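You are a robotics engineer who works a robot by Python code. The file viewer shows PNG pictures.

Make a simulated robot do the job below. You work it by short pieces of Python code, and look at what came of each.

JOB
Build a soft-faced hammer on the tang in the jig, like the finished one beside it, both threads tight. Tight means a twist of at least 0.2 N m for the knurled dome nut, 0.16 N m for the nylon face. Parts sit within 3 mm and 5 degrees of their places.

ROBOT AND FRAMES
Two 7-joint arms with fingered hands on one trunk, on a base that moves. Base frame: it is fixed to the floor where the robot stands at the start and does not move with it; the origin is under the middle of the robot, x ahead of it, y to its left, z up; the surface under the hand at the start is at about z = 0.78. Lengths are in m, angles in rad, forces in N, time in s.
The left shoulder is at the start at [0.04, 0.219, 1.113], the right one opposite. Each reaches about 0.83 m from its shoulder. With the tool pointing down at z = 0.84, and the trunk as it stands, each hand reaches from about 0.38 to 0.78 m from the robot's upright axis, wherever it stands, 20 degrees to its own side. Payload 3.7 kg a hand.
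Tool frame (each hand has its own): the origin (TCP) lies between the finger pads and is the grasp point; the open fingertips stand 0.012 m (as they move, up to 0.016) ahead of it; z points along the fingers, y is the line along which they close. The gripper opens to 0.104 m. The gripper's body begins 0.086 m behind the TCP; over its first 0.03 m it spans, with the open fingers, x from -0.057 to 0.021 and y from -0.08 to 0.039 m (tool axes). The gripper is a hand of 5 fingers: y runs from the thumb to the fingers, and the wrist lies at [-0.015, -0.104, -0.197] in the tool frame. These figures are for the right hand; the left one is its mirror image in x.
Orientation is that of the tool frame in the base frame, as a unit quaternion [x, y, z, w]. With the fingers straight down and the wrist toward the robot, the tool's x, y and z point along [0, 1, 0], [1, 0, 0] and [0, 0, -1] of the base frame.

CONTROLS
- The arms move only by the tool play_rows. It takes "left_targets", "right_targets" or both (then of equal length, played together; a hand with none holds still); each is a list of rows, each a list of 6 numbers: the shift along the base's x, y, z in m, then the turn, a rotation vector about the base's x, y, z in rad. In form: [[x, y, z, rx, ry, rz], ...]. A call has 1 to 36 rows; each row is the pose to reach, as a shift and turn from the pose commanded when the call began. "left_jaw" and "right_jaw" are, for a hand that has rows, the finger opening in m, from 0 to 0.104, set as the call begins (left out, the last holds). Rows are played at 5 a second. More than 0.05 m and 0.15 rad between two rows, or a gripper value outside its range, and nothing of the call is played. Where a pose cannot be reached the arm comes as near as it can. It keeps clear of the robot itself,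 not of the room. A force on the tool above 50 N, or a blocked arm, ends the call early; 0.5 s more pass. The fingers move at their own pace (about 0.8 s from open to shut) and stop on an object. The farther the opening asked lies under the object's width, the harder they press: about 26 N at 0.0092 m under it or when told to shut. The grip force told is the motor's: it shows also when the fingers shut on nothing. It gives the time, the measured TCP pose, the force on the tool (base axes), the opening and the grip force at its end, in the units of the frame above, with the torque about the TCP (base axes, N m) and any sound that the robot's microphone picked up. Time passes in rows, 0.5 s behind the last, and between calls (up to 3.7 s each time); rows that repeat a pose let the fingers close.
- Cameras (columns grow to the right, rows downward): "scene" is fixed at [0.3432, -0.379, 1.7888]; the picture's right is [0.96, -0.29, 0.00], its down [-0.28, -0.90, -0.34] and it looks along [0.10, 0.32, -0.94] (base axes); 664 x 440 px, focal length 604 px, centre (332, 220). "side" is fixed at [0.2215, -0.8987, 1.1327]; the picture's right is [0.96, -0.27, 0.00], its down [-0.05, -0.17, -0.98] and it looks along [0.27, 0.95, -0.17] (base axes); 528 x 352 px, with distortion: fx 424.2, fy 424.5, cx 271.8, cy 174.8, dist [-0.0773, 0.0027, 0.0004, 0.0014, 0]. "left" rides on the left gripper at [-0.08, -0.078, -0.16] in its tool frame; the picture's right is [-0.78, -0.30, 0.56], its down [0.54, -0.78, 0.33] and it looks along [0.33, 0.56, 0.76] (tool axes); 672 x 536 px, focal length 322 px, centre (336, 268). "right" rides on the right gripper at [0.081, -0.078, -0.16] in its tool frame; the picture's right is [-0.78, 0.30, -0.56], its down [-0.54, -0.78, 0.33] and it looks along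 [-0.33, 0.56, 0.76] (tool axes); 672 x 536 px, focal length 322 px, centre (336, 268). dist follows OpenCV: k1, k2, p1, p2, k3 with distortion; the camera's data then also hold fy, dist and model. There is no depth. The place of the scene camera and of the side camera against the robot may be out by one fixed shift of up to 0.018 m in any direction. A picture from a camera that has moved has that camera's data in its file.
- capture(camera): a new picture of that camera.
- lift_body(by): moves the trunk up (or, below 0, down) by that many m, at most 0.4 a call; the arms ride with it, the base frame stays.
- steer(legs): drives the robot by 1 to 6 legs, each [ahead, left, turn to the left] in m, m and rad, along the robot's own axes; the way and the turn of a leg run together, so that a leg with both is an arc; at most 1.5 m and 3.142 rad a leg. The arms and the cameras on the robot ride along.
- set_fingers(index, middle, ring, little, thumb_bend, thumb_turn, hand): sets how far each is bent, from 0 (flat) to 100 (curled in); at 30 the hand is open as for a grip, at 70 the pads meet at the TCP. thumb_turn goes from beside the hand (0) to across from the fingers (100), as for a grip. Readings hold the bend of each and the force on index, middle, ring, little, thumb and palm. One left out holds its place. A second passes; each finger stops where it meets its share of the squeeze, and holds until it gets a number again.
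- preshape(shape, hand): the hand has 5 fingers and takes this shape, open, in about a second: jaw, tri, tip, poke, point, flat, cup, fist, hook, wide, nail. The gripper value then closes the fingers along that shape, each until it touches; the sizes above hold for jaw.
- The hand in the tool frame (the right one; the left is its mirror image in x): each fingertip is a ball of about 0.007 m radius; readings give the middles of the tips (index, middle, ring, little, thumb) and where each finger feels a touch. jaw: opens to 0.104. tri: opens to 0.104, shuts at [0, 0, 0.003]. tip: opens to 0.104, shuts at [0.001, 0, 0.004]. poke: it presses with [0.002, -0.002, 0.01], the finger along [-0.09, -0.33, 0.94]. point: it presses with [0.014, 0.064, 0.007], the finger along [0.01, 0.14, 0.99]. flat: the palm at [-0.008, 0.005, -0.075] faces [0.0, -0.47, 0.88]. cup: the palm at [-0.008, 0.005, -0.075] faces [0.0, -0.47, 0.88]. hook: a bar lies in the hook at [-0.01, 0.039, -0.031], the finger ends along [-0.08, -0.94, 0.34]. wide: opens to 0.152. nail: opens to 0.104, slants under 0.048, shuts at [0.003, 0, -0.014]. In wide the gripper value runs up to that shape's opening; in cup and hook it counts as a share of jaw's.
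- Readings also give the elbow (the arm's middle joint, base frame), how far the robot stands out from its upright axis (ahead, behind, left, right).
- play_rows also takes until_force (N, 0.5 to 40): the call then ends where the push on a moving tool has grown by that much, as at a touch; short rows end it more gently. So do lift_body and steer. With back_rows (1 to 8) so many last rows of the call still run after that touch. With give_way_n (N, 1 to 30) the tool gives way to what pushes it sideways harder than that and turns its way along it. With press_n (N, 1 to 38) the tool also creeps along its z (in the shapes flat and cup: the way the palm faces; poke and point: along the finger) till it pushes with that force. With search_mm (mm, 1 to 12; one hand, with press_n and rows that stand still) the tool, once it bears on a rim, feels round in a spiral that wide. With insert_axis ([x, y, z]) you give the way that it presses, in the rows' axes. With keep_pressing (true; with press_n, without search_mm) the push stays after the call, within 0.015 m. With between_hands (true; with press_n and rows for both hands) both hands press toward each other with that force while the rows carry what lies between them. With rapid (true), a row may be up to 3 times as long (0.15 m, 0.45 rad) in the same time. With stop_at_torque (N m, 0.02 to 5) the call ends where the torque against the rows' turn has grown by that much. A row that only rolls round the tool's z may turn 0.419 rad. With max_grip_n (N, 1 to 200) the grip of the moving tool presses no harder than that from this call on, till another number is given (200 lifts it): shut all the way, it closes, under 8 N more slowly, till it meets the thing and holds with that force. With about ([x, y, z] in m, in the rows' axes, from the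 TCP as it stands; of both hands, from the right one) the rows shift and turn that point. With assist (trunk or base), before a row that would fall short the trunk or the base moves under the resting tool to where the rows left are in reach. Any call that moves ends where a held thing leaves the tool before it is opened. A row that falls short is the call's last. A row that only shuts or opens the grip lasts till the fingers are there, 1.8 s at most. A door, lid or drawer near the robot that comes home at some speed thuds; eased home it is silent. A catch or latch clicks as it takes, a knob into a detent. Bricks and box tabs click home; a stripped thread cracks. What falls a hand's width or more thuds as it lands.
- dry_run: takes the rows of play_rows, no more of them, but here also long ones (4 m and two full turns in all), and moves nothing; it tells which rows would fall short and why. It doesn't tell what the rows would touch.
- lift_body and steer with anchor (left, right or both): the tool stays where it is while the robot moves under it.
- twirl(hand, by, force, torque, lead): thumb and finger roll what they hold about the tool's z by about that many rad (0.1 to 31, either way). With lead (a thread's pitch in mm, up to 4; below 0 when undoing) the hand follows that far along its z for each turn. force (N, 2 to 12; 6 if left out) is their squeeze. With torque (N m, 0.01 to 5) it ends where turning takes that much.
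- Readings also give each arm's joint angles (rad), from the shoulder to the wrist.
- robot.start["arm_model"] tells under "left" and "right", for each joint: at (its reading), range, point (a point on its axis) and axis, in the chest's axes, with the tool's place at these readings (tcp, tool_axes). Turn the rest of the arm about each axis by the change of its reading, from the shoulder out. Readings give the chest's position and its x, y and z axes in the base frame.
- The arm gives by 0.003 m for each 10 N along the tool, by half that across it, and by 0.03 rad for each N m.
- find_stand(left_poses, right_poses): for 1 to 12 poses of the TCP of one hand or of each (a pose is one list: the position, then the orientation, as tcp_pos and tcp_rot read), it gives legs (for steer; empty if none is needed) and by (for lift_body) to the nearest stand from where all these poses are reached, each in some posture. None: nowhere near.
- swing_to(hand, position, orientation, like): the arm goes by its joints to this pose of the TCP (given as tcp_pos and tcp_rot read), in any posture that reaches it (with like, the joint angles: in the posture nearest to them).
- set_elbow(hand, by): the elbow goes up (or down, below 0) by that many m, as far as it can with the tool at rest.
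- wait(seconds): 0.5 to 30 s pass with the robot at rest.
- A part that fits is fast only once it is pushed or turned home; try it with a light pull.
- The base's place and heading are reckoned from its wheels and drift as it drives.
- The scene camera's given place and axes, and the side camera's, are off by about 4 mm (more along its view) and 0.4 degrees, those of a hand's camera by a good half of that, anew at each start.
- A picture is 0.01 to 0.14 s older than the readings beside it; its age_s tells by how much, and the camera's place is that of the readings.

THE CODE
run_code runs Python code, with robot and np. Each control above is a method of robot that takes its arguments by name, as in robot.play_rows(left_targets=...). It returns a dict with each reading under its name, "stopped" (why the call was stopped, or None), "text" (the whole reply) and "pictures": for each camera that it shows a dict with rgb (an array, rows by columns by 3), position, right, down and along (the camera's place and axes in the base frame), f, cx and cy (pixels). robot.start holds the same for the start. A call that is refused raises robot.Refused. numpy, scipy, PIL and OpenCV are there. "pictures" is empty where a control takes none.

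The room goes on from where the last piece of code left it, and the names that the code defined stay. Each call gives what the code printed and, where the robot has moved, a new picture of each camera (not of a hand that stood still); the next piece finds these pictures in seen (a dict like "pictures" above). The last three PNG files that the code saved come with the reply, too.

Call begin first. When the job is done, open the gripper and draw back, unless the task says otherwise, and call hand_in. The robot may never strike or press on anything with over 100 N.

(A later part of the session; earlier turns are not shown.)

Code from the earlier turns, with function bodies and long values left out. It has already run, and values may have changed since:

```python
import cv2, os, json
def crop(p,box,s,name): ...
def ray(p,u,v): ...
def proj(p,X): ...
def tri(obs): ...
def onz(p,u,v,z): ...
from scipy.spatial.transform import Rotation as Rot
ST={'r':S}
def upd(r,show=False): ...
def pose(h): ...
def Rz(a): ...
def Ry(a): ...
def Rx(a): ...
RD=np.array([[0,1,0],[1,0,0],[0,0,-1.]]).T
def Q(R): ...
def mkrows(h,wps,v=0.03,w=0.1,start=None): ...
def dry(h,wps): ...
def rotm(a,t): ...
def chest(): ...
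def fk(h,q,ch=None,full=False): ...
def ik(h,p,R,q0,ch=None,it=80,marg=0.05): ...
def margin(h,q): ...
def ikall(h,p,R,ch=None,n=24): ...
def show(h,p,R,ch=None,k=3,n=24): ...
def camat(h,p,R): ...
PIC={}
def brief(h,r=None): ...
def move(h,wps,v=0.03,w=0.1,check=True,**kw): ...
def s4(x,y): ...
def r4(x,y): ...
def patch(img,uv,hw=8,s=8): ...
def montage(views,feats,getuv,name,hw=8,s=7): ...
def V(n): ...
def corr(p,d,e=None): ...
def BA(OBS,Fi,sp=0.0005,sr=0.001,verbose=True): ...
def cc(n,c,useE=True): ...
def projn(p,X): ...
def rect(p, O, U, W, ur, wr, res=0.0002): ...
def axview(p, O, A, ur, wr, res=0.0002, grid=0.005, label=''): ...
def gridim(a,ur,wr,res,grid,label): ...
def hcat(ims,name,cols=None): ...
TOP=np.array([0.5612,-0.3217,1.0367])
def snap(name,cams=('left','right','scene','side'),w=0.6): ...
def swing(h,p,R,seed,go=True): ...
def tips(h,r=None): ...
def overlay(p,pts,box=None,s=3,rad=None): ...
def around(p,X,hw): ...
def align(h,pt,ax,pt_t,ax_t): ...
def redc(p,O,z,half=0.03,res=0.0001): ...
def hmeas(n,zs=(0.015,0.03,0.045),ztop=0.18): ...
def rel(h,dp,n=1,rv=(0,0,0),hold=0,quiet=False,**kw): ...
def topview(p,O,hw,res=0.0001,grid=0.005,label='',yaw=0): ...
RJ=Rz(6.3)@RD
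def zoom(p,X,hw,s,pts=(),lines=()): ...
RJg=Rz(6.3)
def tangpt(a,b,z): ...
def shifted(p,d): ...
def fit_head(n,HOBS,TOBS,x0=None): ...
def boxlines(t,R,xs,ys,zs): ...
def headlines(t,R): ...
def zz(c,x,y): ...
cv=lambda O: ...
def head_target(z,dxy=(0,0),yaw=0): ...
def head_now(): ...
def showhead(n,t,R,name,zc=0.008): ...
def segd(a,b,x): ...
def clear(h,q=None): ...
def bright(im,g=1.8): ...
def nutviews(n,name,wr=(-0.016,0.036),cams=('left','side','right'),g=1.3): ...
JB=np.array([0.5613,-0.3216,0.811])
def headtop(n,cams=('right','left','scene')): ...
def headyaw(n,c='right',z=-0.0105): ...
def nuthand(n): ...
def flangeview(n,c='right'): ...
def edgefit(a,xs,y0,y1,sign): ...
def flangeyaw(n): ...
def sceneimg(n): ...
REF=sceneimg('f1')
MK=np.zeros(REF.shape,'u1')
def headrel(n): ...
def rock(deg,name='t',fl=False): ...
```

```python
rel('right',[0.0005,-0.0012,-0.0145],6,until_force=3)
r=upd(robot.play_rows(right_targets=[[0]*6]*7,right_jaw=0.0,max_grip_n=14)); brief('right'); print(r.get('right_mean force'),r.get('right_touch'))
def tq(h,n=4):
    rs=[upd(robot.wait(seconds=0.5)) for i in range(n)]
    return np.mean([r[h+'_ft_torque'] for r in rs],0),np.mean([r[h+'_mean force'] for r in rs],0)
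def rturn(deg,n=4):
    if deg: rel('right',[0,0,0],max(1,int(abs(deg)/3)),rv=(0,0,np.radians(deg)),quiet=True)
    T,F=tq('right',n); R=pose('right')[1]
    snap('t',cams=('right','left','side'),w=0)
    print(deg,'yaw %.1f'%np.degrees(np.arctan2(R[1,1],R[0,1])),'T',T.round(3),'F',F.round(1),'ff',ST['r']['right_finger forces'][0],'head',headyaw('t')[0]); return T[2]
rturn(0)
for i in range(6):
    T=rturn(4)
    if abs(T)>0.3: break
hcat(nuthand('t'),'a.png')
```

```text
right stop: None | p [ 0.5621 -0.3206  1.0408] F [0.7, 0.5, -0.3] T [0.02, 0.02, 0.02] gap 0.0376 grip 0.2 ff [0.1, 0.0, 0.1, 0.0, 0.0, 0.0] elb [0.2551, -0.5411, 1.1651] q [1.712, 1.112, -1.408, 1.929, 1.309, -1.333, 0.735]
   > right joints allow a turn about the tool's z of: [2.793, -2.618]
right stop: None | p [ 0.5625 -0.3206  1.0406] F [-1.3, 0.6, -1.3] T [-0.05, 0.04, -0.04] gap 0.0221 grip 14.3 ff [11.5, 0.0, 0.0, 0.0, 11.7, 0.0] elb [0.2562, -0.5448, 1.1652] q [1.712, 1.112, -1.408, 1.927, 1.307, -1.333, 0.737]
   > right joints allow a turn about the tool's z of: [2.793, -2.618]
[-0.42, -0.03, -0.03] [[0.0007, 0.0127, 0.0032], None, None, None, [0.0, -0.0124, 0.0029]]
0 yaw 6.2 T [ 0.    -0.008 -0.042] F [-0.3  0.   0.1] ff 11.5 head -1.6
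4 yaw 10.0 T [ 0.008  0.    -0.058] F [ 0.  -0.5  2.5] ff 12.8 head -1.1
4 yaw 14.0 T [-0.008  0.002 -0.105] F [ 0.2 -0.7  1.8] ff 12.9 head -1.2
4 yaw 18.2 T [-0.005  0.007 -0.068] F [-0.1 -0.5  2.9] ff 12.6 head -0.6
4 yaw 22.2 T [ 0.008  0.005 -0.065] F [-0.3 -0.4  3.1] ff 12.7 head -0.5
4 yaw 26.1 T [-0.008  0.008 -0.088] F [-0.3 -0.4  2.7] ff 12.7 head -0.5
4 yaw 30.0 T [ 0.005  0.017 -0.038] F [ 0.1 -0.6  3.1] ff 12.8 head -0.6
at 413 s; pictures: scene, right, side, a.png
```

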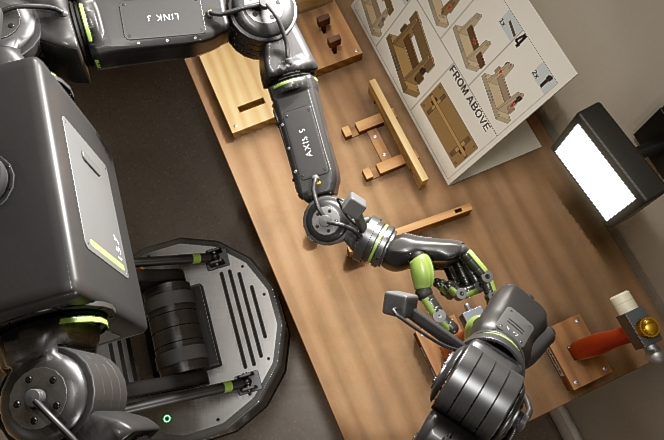

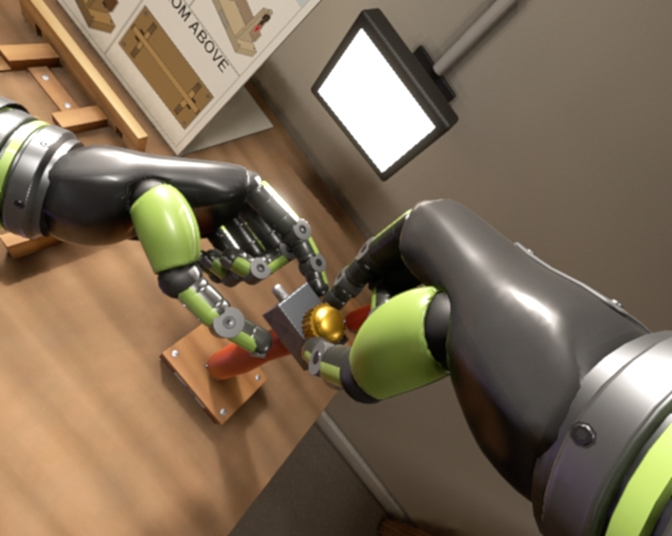

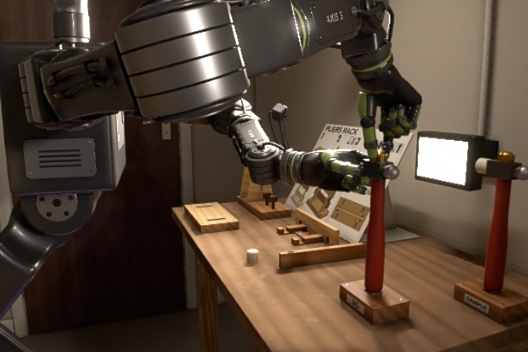

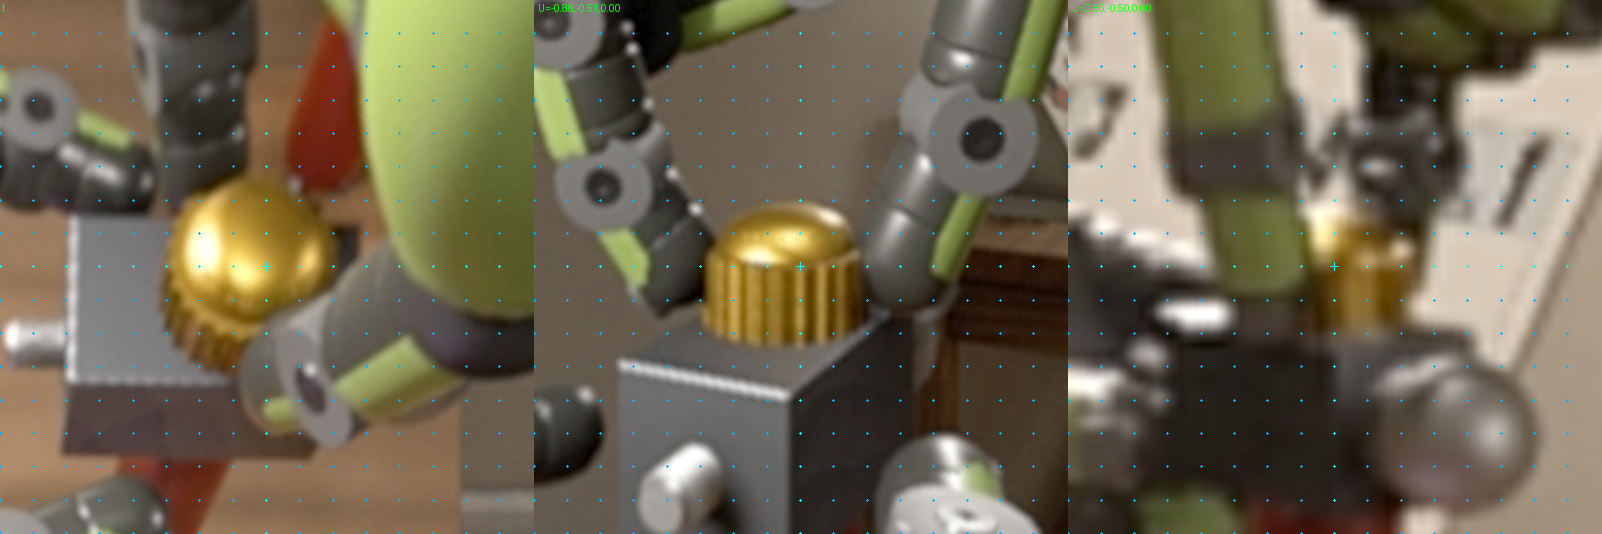

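```python
rel('right',[0,0,0.0008],1,quiet=True)
for i in range(3): rturn(8)
rel('right',[0,0,0],3,right_jaw=0.037,quiet=True)
rel('right',[0,0,0.004],1,quiet=True)
p,R=pose('right'); move('right',[(p,RJ)],w=0.12,quiet=True)
r=upd(robot.play_rows(left_targets=[[0]*6]*6,left_jaw=0.0,max_grip_n=16)); brief('left')
def rock(deg,name='t'):
    p,R=pose('left'); ab=(TOP-p); ab[2]=0
    if deg: rel('left',[0,0,0],3,rv=(0,0,np.radians(deg)),about=ab.tolist(),quiet=True)
    T,F=tq('left',3); R=pose('left')[1]
    snap(name,cams=('side','left','right'),w=0); h=headyaw(name)[0]
    print(deg,'hand %.1f'%(np.degrees(np.arctan2(R[1,1],R[0,1]))-6.3),'head',h,'T',T.round(3),'F',F.round(1)); return h,T[2]
rock(0)
for i in range(5):
    a,T=rock(2.5)
    if abs(T)>0.09: break
```

```text
8 yaw 38.2 T [-0.002 -0.008 -0.038] F [ 0.1 -0.2  1. ] ff 12.7 head -1.1
8 yaw 46.1 T [ 0.    -0.028 -0.027] F [-0.1 -0.5 -0. ] ff 12.2 head -1.3
8 yaw 54.1 T [ 0.015 -0.01  -0.038] F [ 0.3 -0.4  0.4] ff 12.4 head -0.7
left stop: None | p [ 0.5591 -0.2997  1.0136] F [1.1, -1.1, -0.8] T [-0.02, 0.02, 0.01] gap 0.0193 grip 15.3 ff [15.8, 0.1, 0.0, 0.1, 15.6, 0.1] elb [0.415, 0.1615, 1.0858] q [1.407, 0.035, -1.852, 1.576, -0.433, -0.845, -2.765]
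   > left joints allow a turn about the tool's z of: [2.618, -1.222]
0 hand 2.1 head -1.4 T [ 0.007 -0.003 -0.013] F [ 0.2 -0.2 -0.1]
2.5 hand 4.3 head -0.7 T [ 0.    -0.003 -0.07 ] F [ 0.5 -0.2  0.3]
2.5 hand 6.6 head 0.9 T [ 0.    -0.003 -0.067] F [ 0.9 -0.4  0.1]
2.5 hand 9.3 head 3.5 T [-0.003 -0.01  -0.087] F [0.5 0.2 0.6]
2.5 hand 11.8 head 5.8 T [ 0.003  0.017 -0.087] F [ 0.7 -0.4 -0.1]
2.5 hand 14.1 head 7.9 T [ 0.007 -0.027 -0.03 ] F [ 0.5 -0.5 -0.1]
at 442 s; pictures: scene, right, left, side
```

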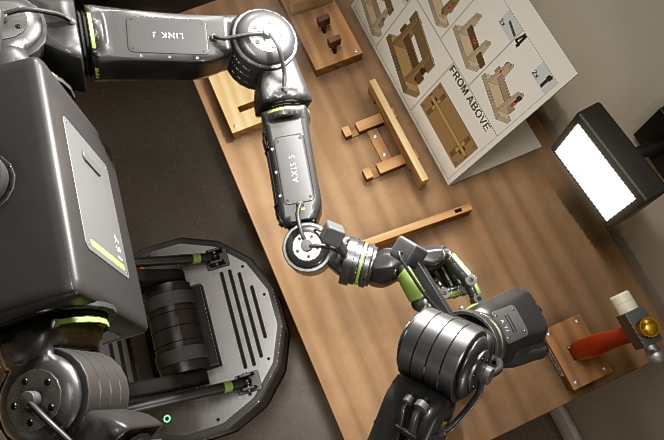

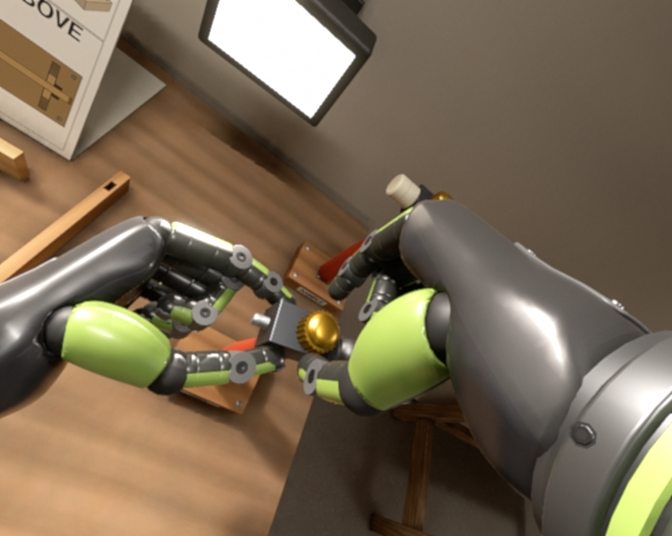

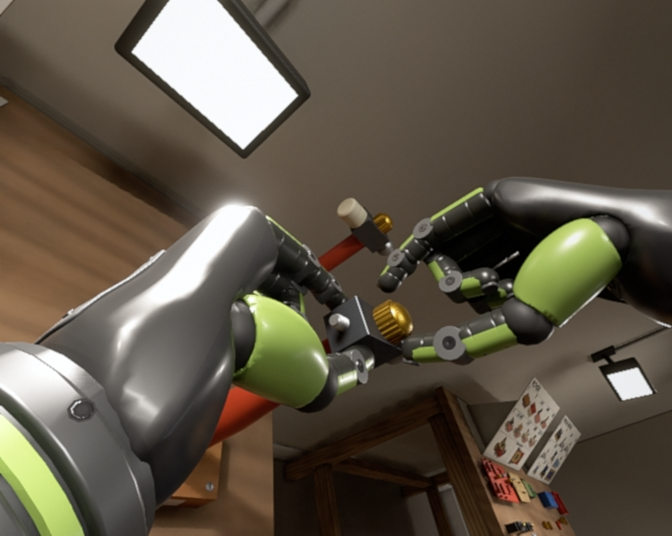

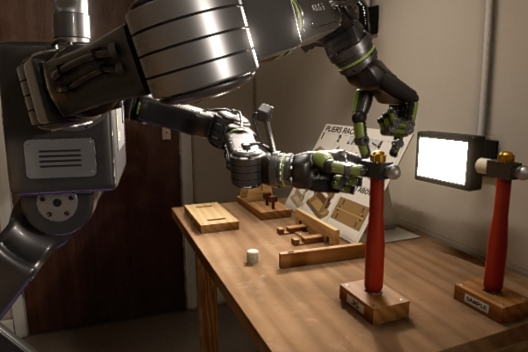

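```python
for i in range(5):
    a,T=rock(2)
    if abs(T)>0.11: break
rock(-8); rock(-8)
for i in range(6):
    a,T=rock(-2.5)
    if abs(T)>0.11: break
```

```text
2 hand 16.4 head 9.8 T [ 0.01  -0.023 -0.107] F [ 0.8 -0.2 -0. ]
2 hand 18.1 head 9.8 T [ 0.03   0.    -0.157] F [ 1.1 -0.1  0. ]
-8 hand 10.7 head 7.0 T [ 0.03  -0.04   0.023] F [ 0.6 -0.3 -0.1]
-8 hand 2.5 head 1.5 T [0.023 0.027 0.023] F [ 0.1 -0.4 -0. ]
-2.5 hand 0.0 head -0.9 T [ 0.043 -0.027  0.06 ] F [ 0.2 -0.7 -1.9]
-2.5 hand -2.5 head -3.1 T [ 0.007 -0.073  0.053] F [ 0.3 -0.3 -0. ]
-2.5 hand -4.9 head -5.0 T [-0.003 -0.057  0.057] F [ 0.4 -0.5  0.1]
-2.5 hand -7.4 head -8.1 T [0.003 0.007 0.067] F [ 0.  -0.5 -0. ]
-2.5 hand -10.0 head -9.5 T [ 0.003 -0.023  0.127] F [ 0.2 -0.7 -0.2]
at 465 s; pictures: scene, left, side
```

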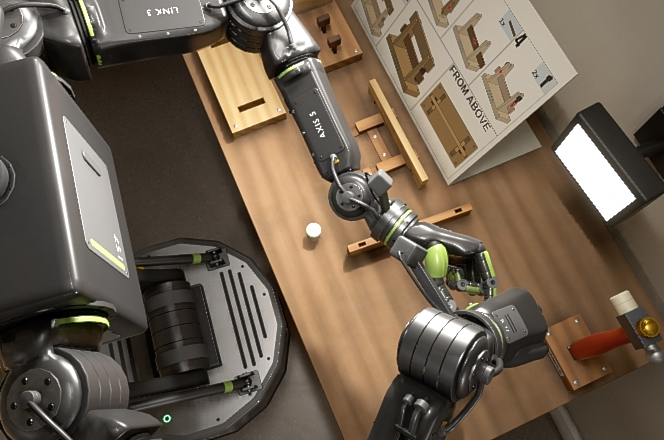

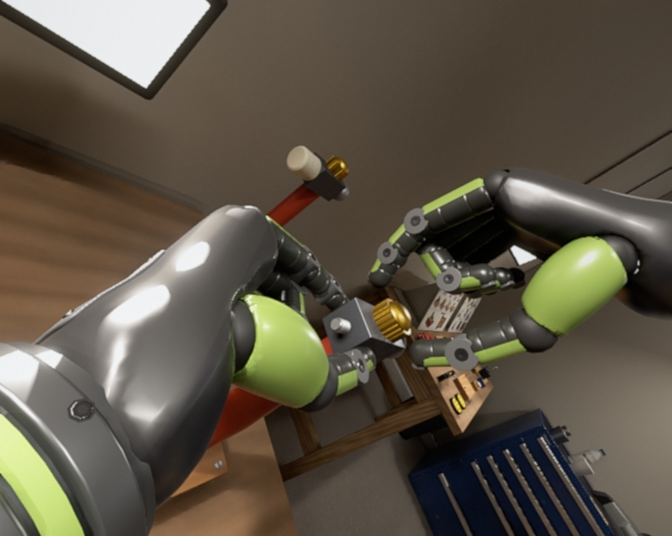

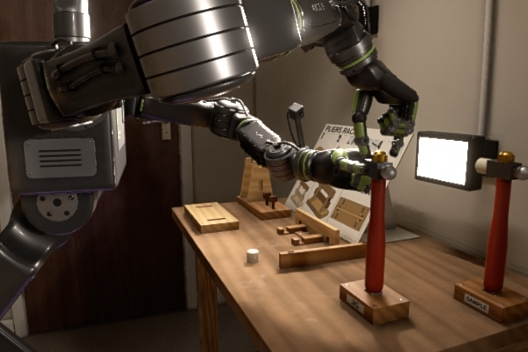

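```python
a,T=rock(8); a,T=rock(7)
for i in range(5):
    if a>2.2: break
    a,T=rock(min(2.0,2.7-a))
a,T=rock(-3); a,T=rock(-2.5)
```

```text
8 hand -2.1 head -6.1 T [-0.013 -0.017 -0.033] F [-0.1 -0.5  0.1]
7 hand 4.8 head -0.3 T [-0.003 -0.01  -0.033] F [ 0.6 -0.4 -0.1]
2.0 hand 6.8 head 2.0 T [ 0.03   0.007 -0.067] F [ 0.3 -0.5 -0.2]
0.7000000000000002 hand 7.2 head 2.5 T [ 0.013  0.02  -0.05 ] F [ 0.1 -0.3  0.2]
-3 hand 4.8 head 1.4 T [ 0.017 -0.013  0.013] F [ 0.1 -0.3  0.1]
-2.5 hand 2.3 head -0.9 T [ 0.02  -0.017  0.03 ] F [ 0.2 -0.1  0.2]
at 480 s; pictures: scene, left, side
```

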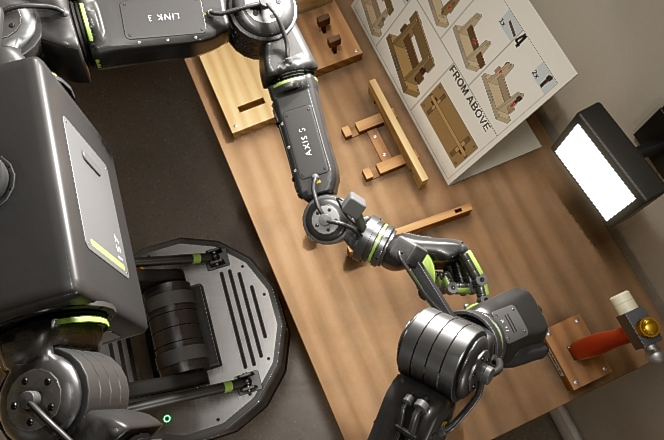

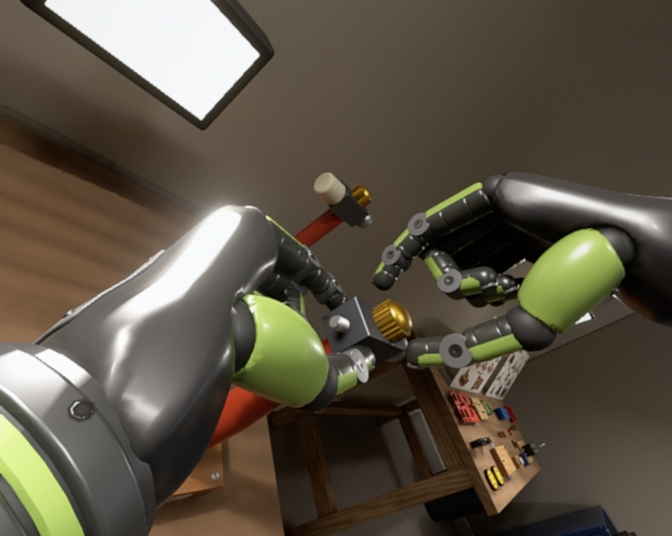

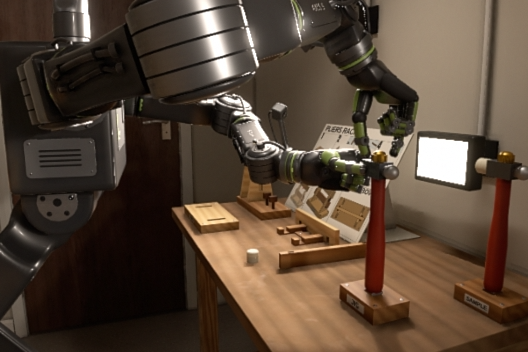

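```python
rel('right',[0,0,0],5,rv=(0,0,np.radians(34)),quiet=True)
rel('right',[0,0,-0.004],2,until_force=3)
r=upd(robot.play_rows(right_targets=[[0]*6]*7,right_jaw=0.0,max_grip_n=22)); brief('right'); print(r.get('right_mean force'),r.get('right_touch'))
def rturn(deg,n=4):
    if deg: rel('right',[0,0,0],max(1,int(abs(deg)/3)),rv=(0,0,np.radians(deg)),quiet=True)
    rs=[upd(robot.wait(seconds=0.5)) for i in range(n)]
    T=np.mean([r['right_ft_torque'] for r in rs],0);F=np.mean([r['right_mean force'] for r in rs],0);TL=np.mean([r['left_ft_torque'] for r in rs],0); R=pose('right')[1]
    snap('t',cams=('right','left','side'),w=0); h=headyaw('t')[0]
    print(deg,'yaw %.1f'%np.degrees(np.arctan2(R[1,1],R[0,1])),'T',T.round(3),'F',F.round(1),'ff',ST['r']['right_finger forces'][0],'head',h,'TL %.3f'%TL[2]); return T[2],h
rturn(0)
for i in range(6):
    T,h=rturn(-10)
    if abs(T)>0.2 or h<-4.5: break
hcat(nuthand('t'),'a.png')
```

```text
right stop: None | p [ 0.5611 -0.3213  1.0401] F [0.1, -0.3, 0.5] T [0.0, -0.03, 0.0] gap 0.0386 grip 0.0 ff [0.1, 0.0, 0.0, 0.0, 0.1, 0.0] elb [0.2474, -0.5458, 1.159] q [1.66, 1.136, -1.36, 1.749, 1.71, -1.204, -0.073]
   > right joints allow a turn about the tool's z of: [3.316, -2.094]
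right stop: None | p [ 0.5613 -0.3202  1.041 ] F [1.2, -0.1, 0.7] T [0.01, 0.01, 0.01] gap 0.0204 grip 10.2 ff [8.6, 0.0, 0.1, 0.0, 8.1, 0.0] elb [0.2504, -0.5501, 1.1574] q [1.66, 1.134, -1.358, 1.745, 1.71, -1.204, -0.075]
   > right joints allow a turn about the tool's z of: [3.316, -2.094]
[0.42, -0.34, 0.09] [[0.0008, 0.0126, 0.0043], None, None, None, [0.0006, -0.0133, 0.0026]]
0 yaw 40.2 T [-0.012 -0.005  0.01 ] F [ 0.8 -0.3 -0. ] ff 8.5 head -1.5 TL 0.005
-10 yaw 30.7 T [ 0.035 -0.042 -0.002] F [ 0.8 -2.   0.1] ff 19.3 head -0.5 TL -0.025
-10 yaw 20.4 T [ 0.    -0.048  0.073] F [ 0.4 -3.3  1. ] ff 18.6 head -1.2 TL -0.018
-10 yaw 10.5 T [-0.01  -0.04   0.102] F [-0.2 -4.1  0.5] ff 18.7 head 2.4 TL -0.033
-10 yaw 0.5 T [-0.002 -0.04   0.108] F [-0.7 -4.1  1.3] ff 18.7 head -2.1 TL -0.058
-10 yaw -9.5 T [-0.02 -0.02  0.14] F [-1.  -4.3  1.6] ff 18.4 head -2.6 TL -0.055
-10 yaw -19.1 T [-0.015 -0.022  0.175] F [-2.2 -4.3  0.1] ff 18.2 head -2.7 TL -0.038
at 506 s; pictures: scene, right, side, a.png
```

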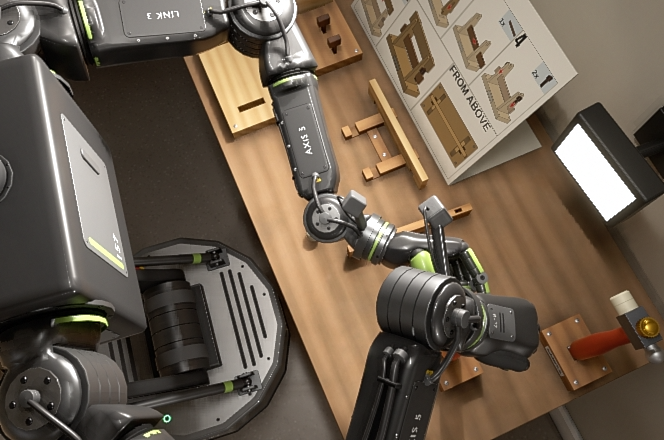

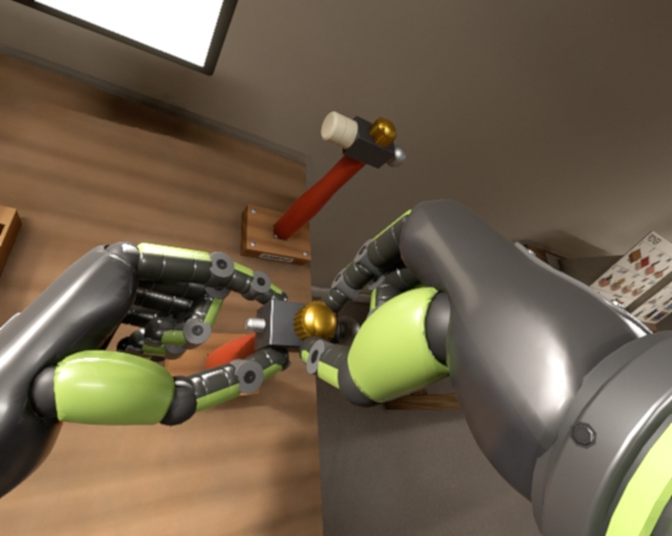

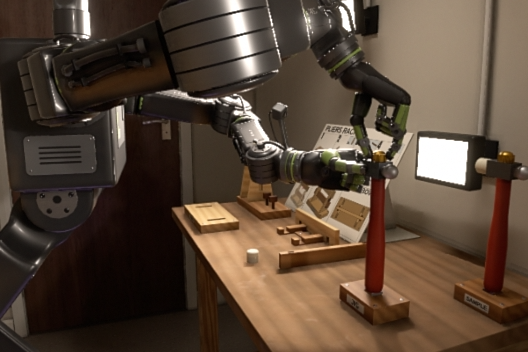

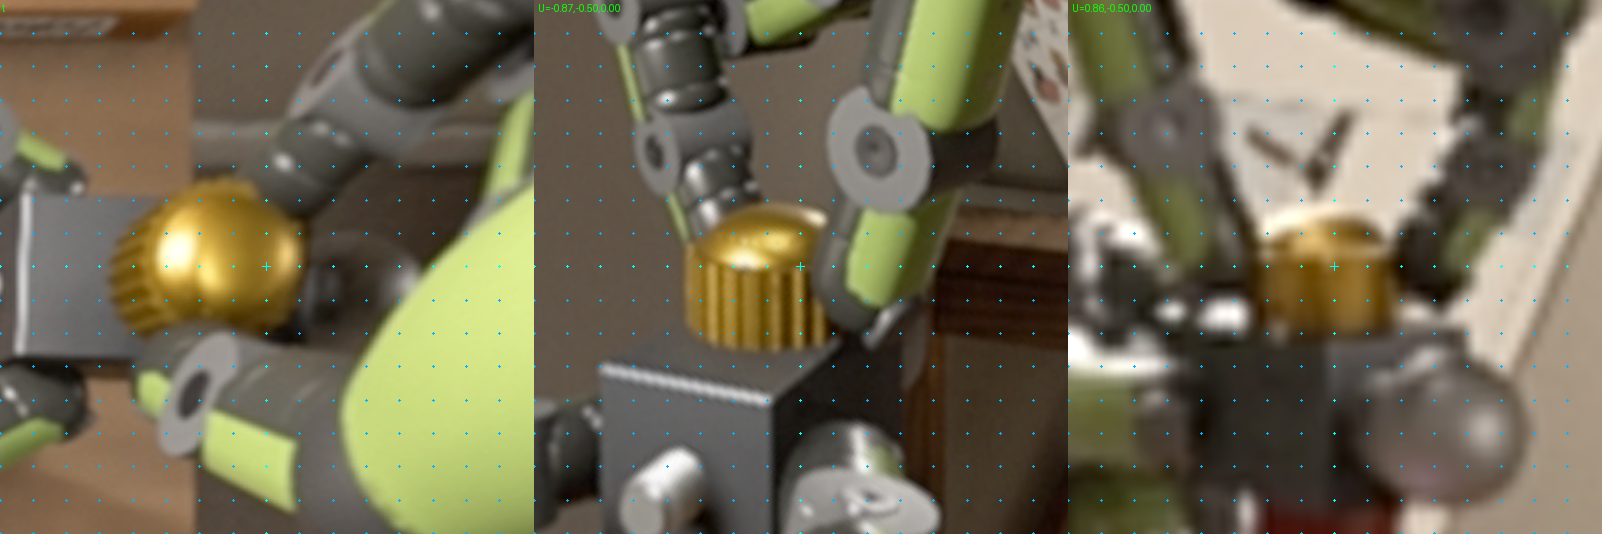

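```python
rel('right',[0,0,0],1,rv=(0,0,np.radians(4)),quiet=True)
rel('right',[0,0,0],4,right_jaw=0.038,quiet=True)
rel('right',[0,0,0.003],1,quiet=True)
p,R=pose('right'); y=np.degrees(np.arctan2(R[1,1],R[0,1]))
rel('right',[0,0,0],6,rv=(0,0,np.radians(26-y)),hold=1)
d=snap('g8')
def nuttool(n):
    s=PIC[n]['state']; p=np.array(s['right_tcp_pos']); R=Rot.from_quat(s['right_tcp_rot']).as_matrix(); y=np.degrees(np.arctan2(R[1,1],R[0,1]))
    return bright(topview(cc(n,'right'),np.r_[p[:2],TOP[2]+0.0015],(0.035,0.04),0.00015,yaw=y,label=n+' tool'),1.3)
hcat([nuttool('g8'),nuttool('n12')]+nuthand('g8')[1:],'a.png')
```

```text
right stop: None | p [ 0.5635 -0.3179  1.0442] F [-0.7, -0.3, -0.3] T [0.0, -0.01, 0.0] gap 0.0404 grip 0.1 ff [0.1, 0.0, 0.0, 0.0, 0.2, 0.0] elb [0.2475, -0.5476, 1.1653] q [1.644, 1.145, -1.354, 1.85, 1.503, -1.211, 0.288]
   > right joints allow a turn about the tool's z of: [3.142, -2.443]
at 511 s; pictures: scene, right, side
```

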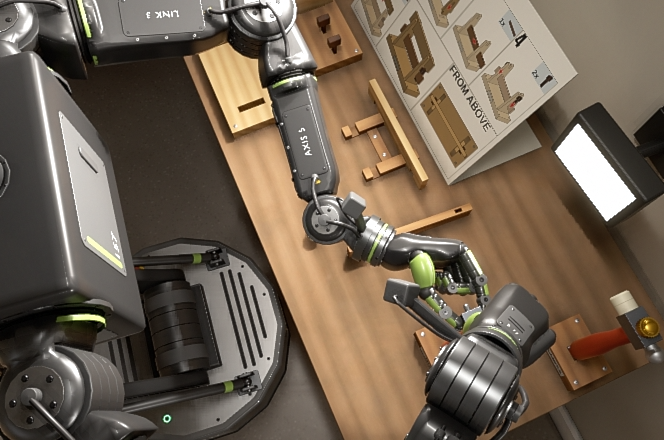

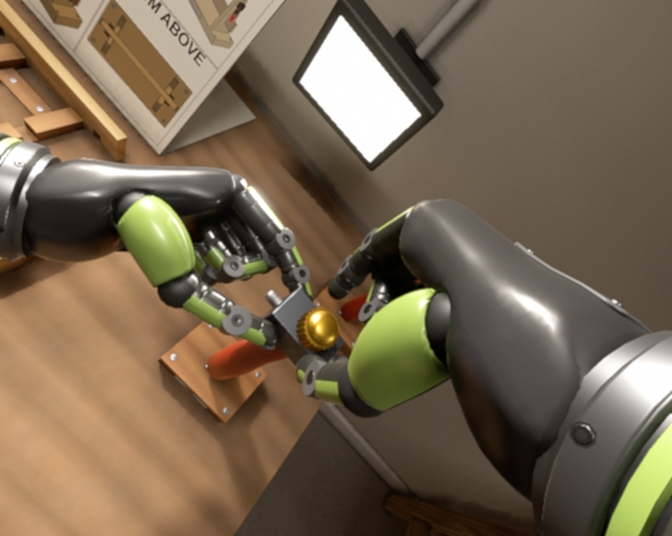

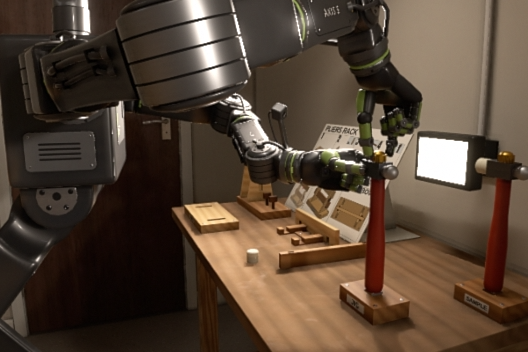

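View /workdir/runs/start0/a.png

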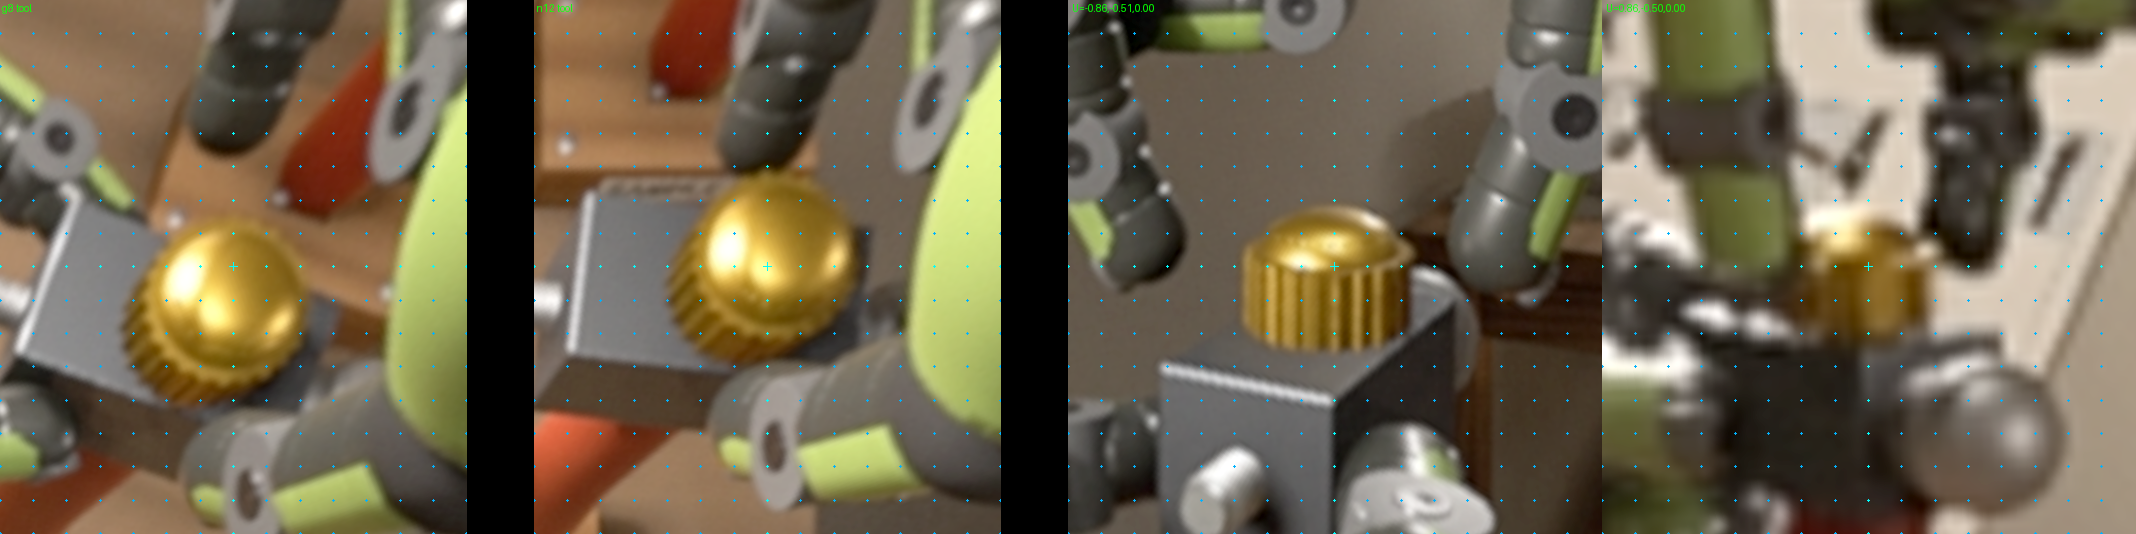

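```python
rel('right',[-0.0015,-0.0007,-0.0035],2,until_force=3)
r=upd(robot.play_rows(right_targets=[[0]*6]*12,right_jaw=0.0,max_grip_n=26)); brief('right'); print(r.get('right_mean force'),r.get('right_touch'))
snap('g9',cams=('right','left','side'),w=0)
rturn(0)
for i in range(7):
    T,h=rturn(-8 if i<3 else -6)
    if abs(T)>0.27 or h<-5: break
hcat([nuttool('g9'),nuttool('t')]+nuthand('t')[1:2],'a.png')
```

```text
right stop: None | p [ 0.5596 -0.3221  1.0404] F [1.1, 0.7, 0.3] T [0.01, -0.02, -0.01] gap 0.0404 grip 0.1 ff [0.0, 0.0, 0.0, 0.0, 0.0, 0.0] elb [0.2426, -0.552, 1.1623] q [1.637, 1.154, -1.356, 1.857, 1.501, -1.204, 0.286]
   > right joints allow a turn about the tool's z of: [3.142, -2.793]
right stop: None | p [ 0.56   -0.3224  1.0402] F [0.8, -2.0, -0.2] T [-0.01, -0.02, -0.07] gap 0.0186 grip 25.7 ff [22.9, 0.1, 0.0, 0.1, 22.6, 0.0] elb [0.2426, -0.552, 1.1623] q [1.637, 1.155, -1.356, 1.857, 1.499, -1.203, 0.288]
   > right joints allow a turn about the tool's z of: [3.142, -2.793]
[1.04, -1.12, 0.11] [[0.0018, 0.0119, 0.004], None, None, None, [0.0014, -0.0118, 0.0021]]
0 yaw 25.6 T [ 0.005 -0.02  -0.057] F [ 1.6 -2.3 -0. ] ff 23.0 head 0.9 TL -0.003
-8 yaw 18.1 T [-0.005 -0.028  0.048] F [ 0.8 -2.4  0. ] ff 23.0 head -1.3 TL -0.048
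-8 yaw 10.0 T [-0.002 -0.048  0.095] F [ 0.3 -3.7  0.1] ff 23.1 head -3.0 TL -0.075
-8 yaw 2.3 T [ 0.02  -0.032  0.185] F [ 0.2 -5.2  0.1] ff 22.2 head -1.8 TL -0.085
-6 yaw -4.3 T [-0.015  0.002 -0.008] F [ 0.8 -2.7  0.1] ff 0.1 head 2.1 TL -0.053
-6 yaw -10.1 T [-0.005 -0.005  0.018] F [ 0.4 -1.2 -0. ] ff 0.0 head 11.6 TL -0.020
-6 yaw -16.4 T [ 0.    -0.008 -0.005] F [-0.3 -1.3  0.1] ff 0.0 head 11.9 TL -0.033
-6 yaw -21.9 T [ 0.012  0.015 -0.008] F [-0.5 -0.8 -0. ] ff 0.0 head 9.2 TL -0.017
at 537 s; pictures: scene, right, left, side, a.png
```

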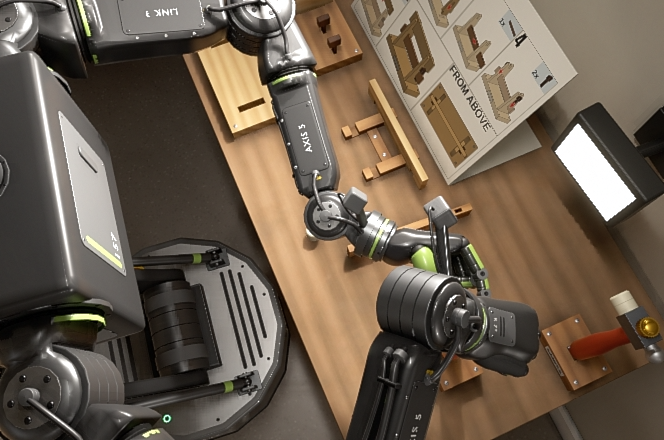

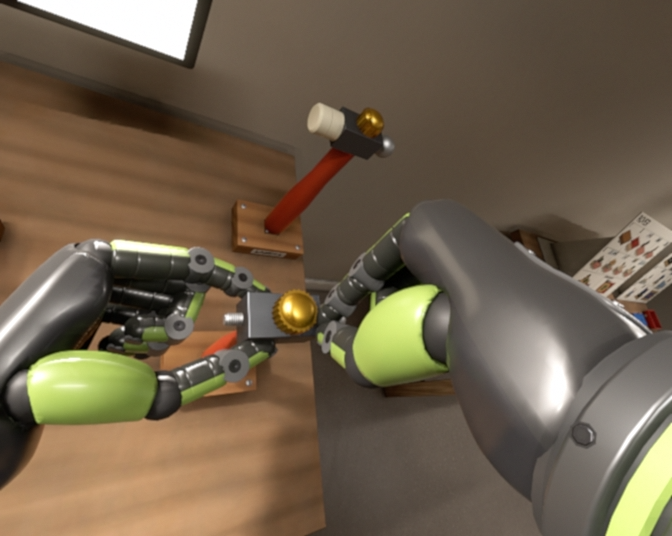

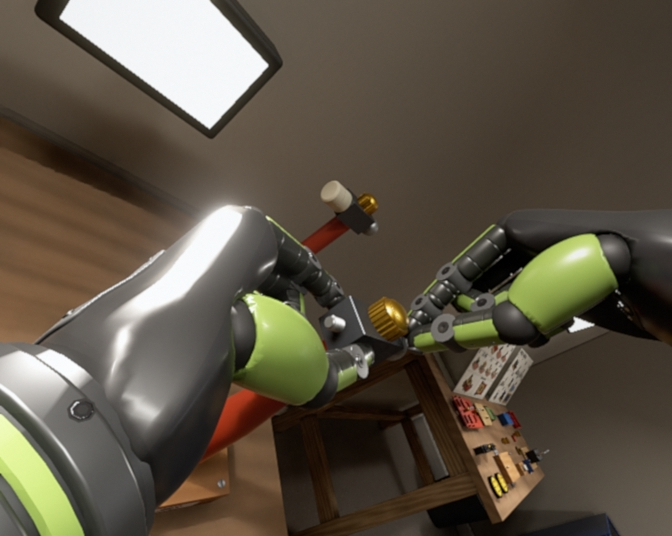

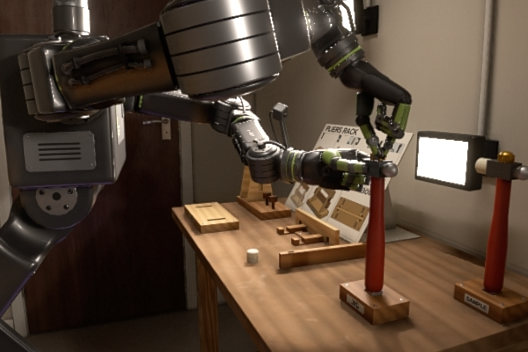

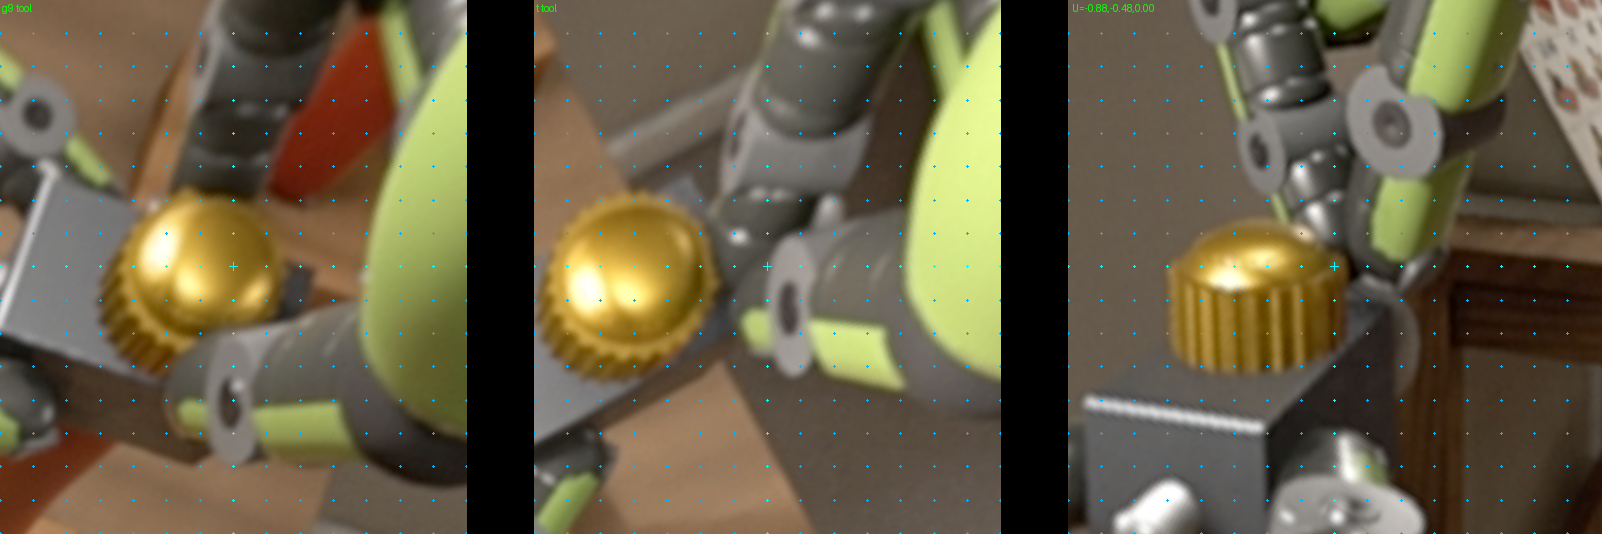

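```python
brief('left')
rel('right',[0,-0.004,0.004],2)
rel('right',[0,-0.002,0.03],4)
rel('right',[0,0,0],3,right_jaw=0.04,quiet=True)
p,R=pose('right'); move('right',[([0.56,-0.37,1.09],RJ)],v=0.015,w=0.1)
print(tq('left'))
d=snap('g10'); brief('left')
ims=[bright(axview(cc(n,'side'),JB,[0,0,1],(-0.04,0.04),(-0.02,0.25),0.0003,grid=0.01,label=n),1.3) for n in ('g7','t','g10')]
hcat(ims+[headtop('g10',('right',))[0]],'a.png')
```

```text
left stop: None | p [ 0.5649 -0.2921  1.013 ] F [0.3, 1.1, 0.0] T [-0.03, 0.04, -0.06] gap 0.0165 grip 16.2 ff [15.1, 0.0, 0.1, 0.1, 14.6, 0.1] elb [0.4099, 0.1695, 1.085] q [1.384, 0.052, -1.845, 1.574, -0.447, -0.843, -2.773]
right stop: None | p [ 0.5579 -0.3287  1.0447] F [0.5, -0.3, 0.4] T [-0.02, 0.03, 0.03] gap 0.0002 grip 25.9 ff [0.0, 0.1, 0.0, 0.0, 0.1, 0.0] elb [0.2791, -0.5295, 1.1737] q [1.684, 1.023, -1.386, 1.979, 1.11, -1.637, 1.271]
   > right joints allow a turn about the tool's z of: [2.269, -3.316]
right stop: None | p [ 0.5586 -0.3341  1.0765] F [-0.6, 0.2, -0.9] T [-0.03, -0.03, 0.01] gap 0.0002 grip 26.0 ff [0.0, 0.0, 0.0, 0.0, 0.0, 0.0] elb [0.2836, -0.5275, 1.1831] q [1.735, 1.011, -1.347, 1.939, 1.157, -1.686, 1.222]
   > right joints allow a turn about the tool's z of: [2.269, -2.618]
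right stop: None | p [ 0.5606 -0.3694  1.0894] F [0.1, 0.8, 0.1] T [0.01, 0.01, 0.02] gap 0.0396 grip 0.2 ff [0.0, 0.0, 0.0, 0.0, 0.1, 0.1] elb [0.239, -0.553, 1.1745] q [1.716, 1.175, -1.288, 1.84, 1.388, -1.41, 0.56]
   > right joints allow a turn about the tool's z of: [2.618, -1.92]
    err mm [ 0.6  0.6 -0.6] deg [-0.0765 -0.0854 -0.1381]
(array([-0.005,  0.065, -0.04 ]), array([-0.3325, -0.15  ,  0.975 ]))
left stop: None | p [ 0.5651 -0.2921  1.012 ] F [-0.7, -0.4, 1.2] T [-0.01, 0.07, -0.04] gap 0.0165 grip 16.3 ff [14.4, 0.0, 0.0, 0.1, 15.0, 0.0] elb [0.4077, 0.1706, 1.0836] q [1.384, 0.052, -1.845, 1.574, -0.445, -0.843, -2.773]
at 545 s; pictures: scene, right, side
```

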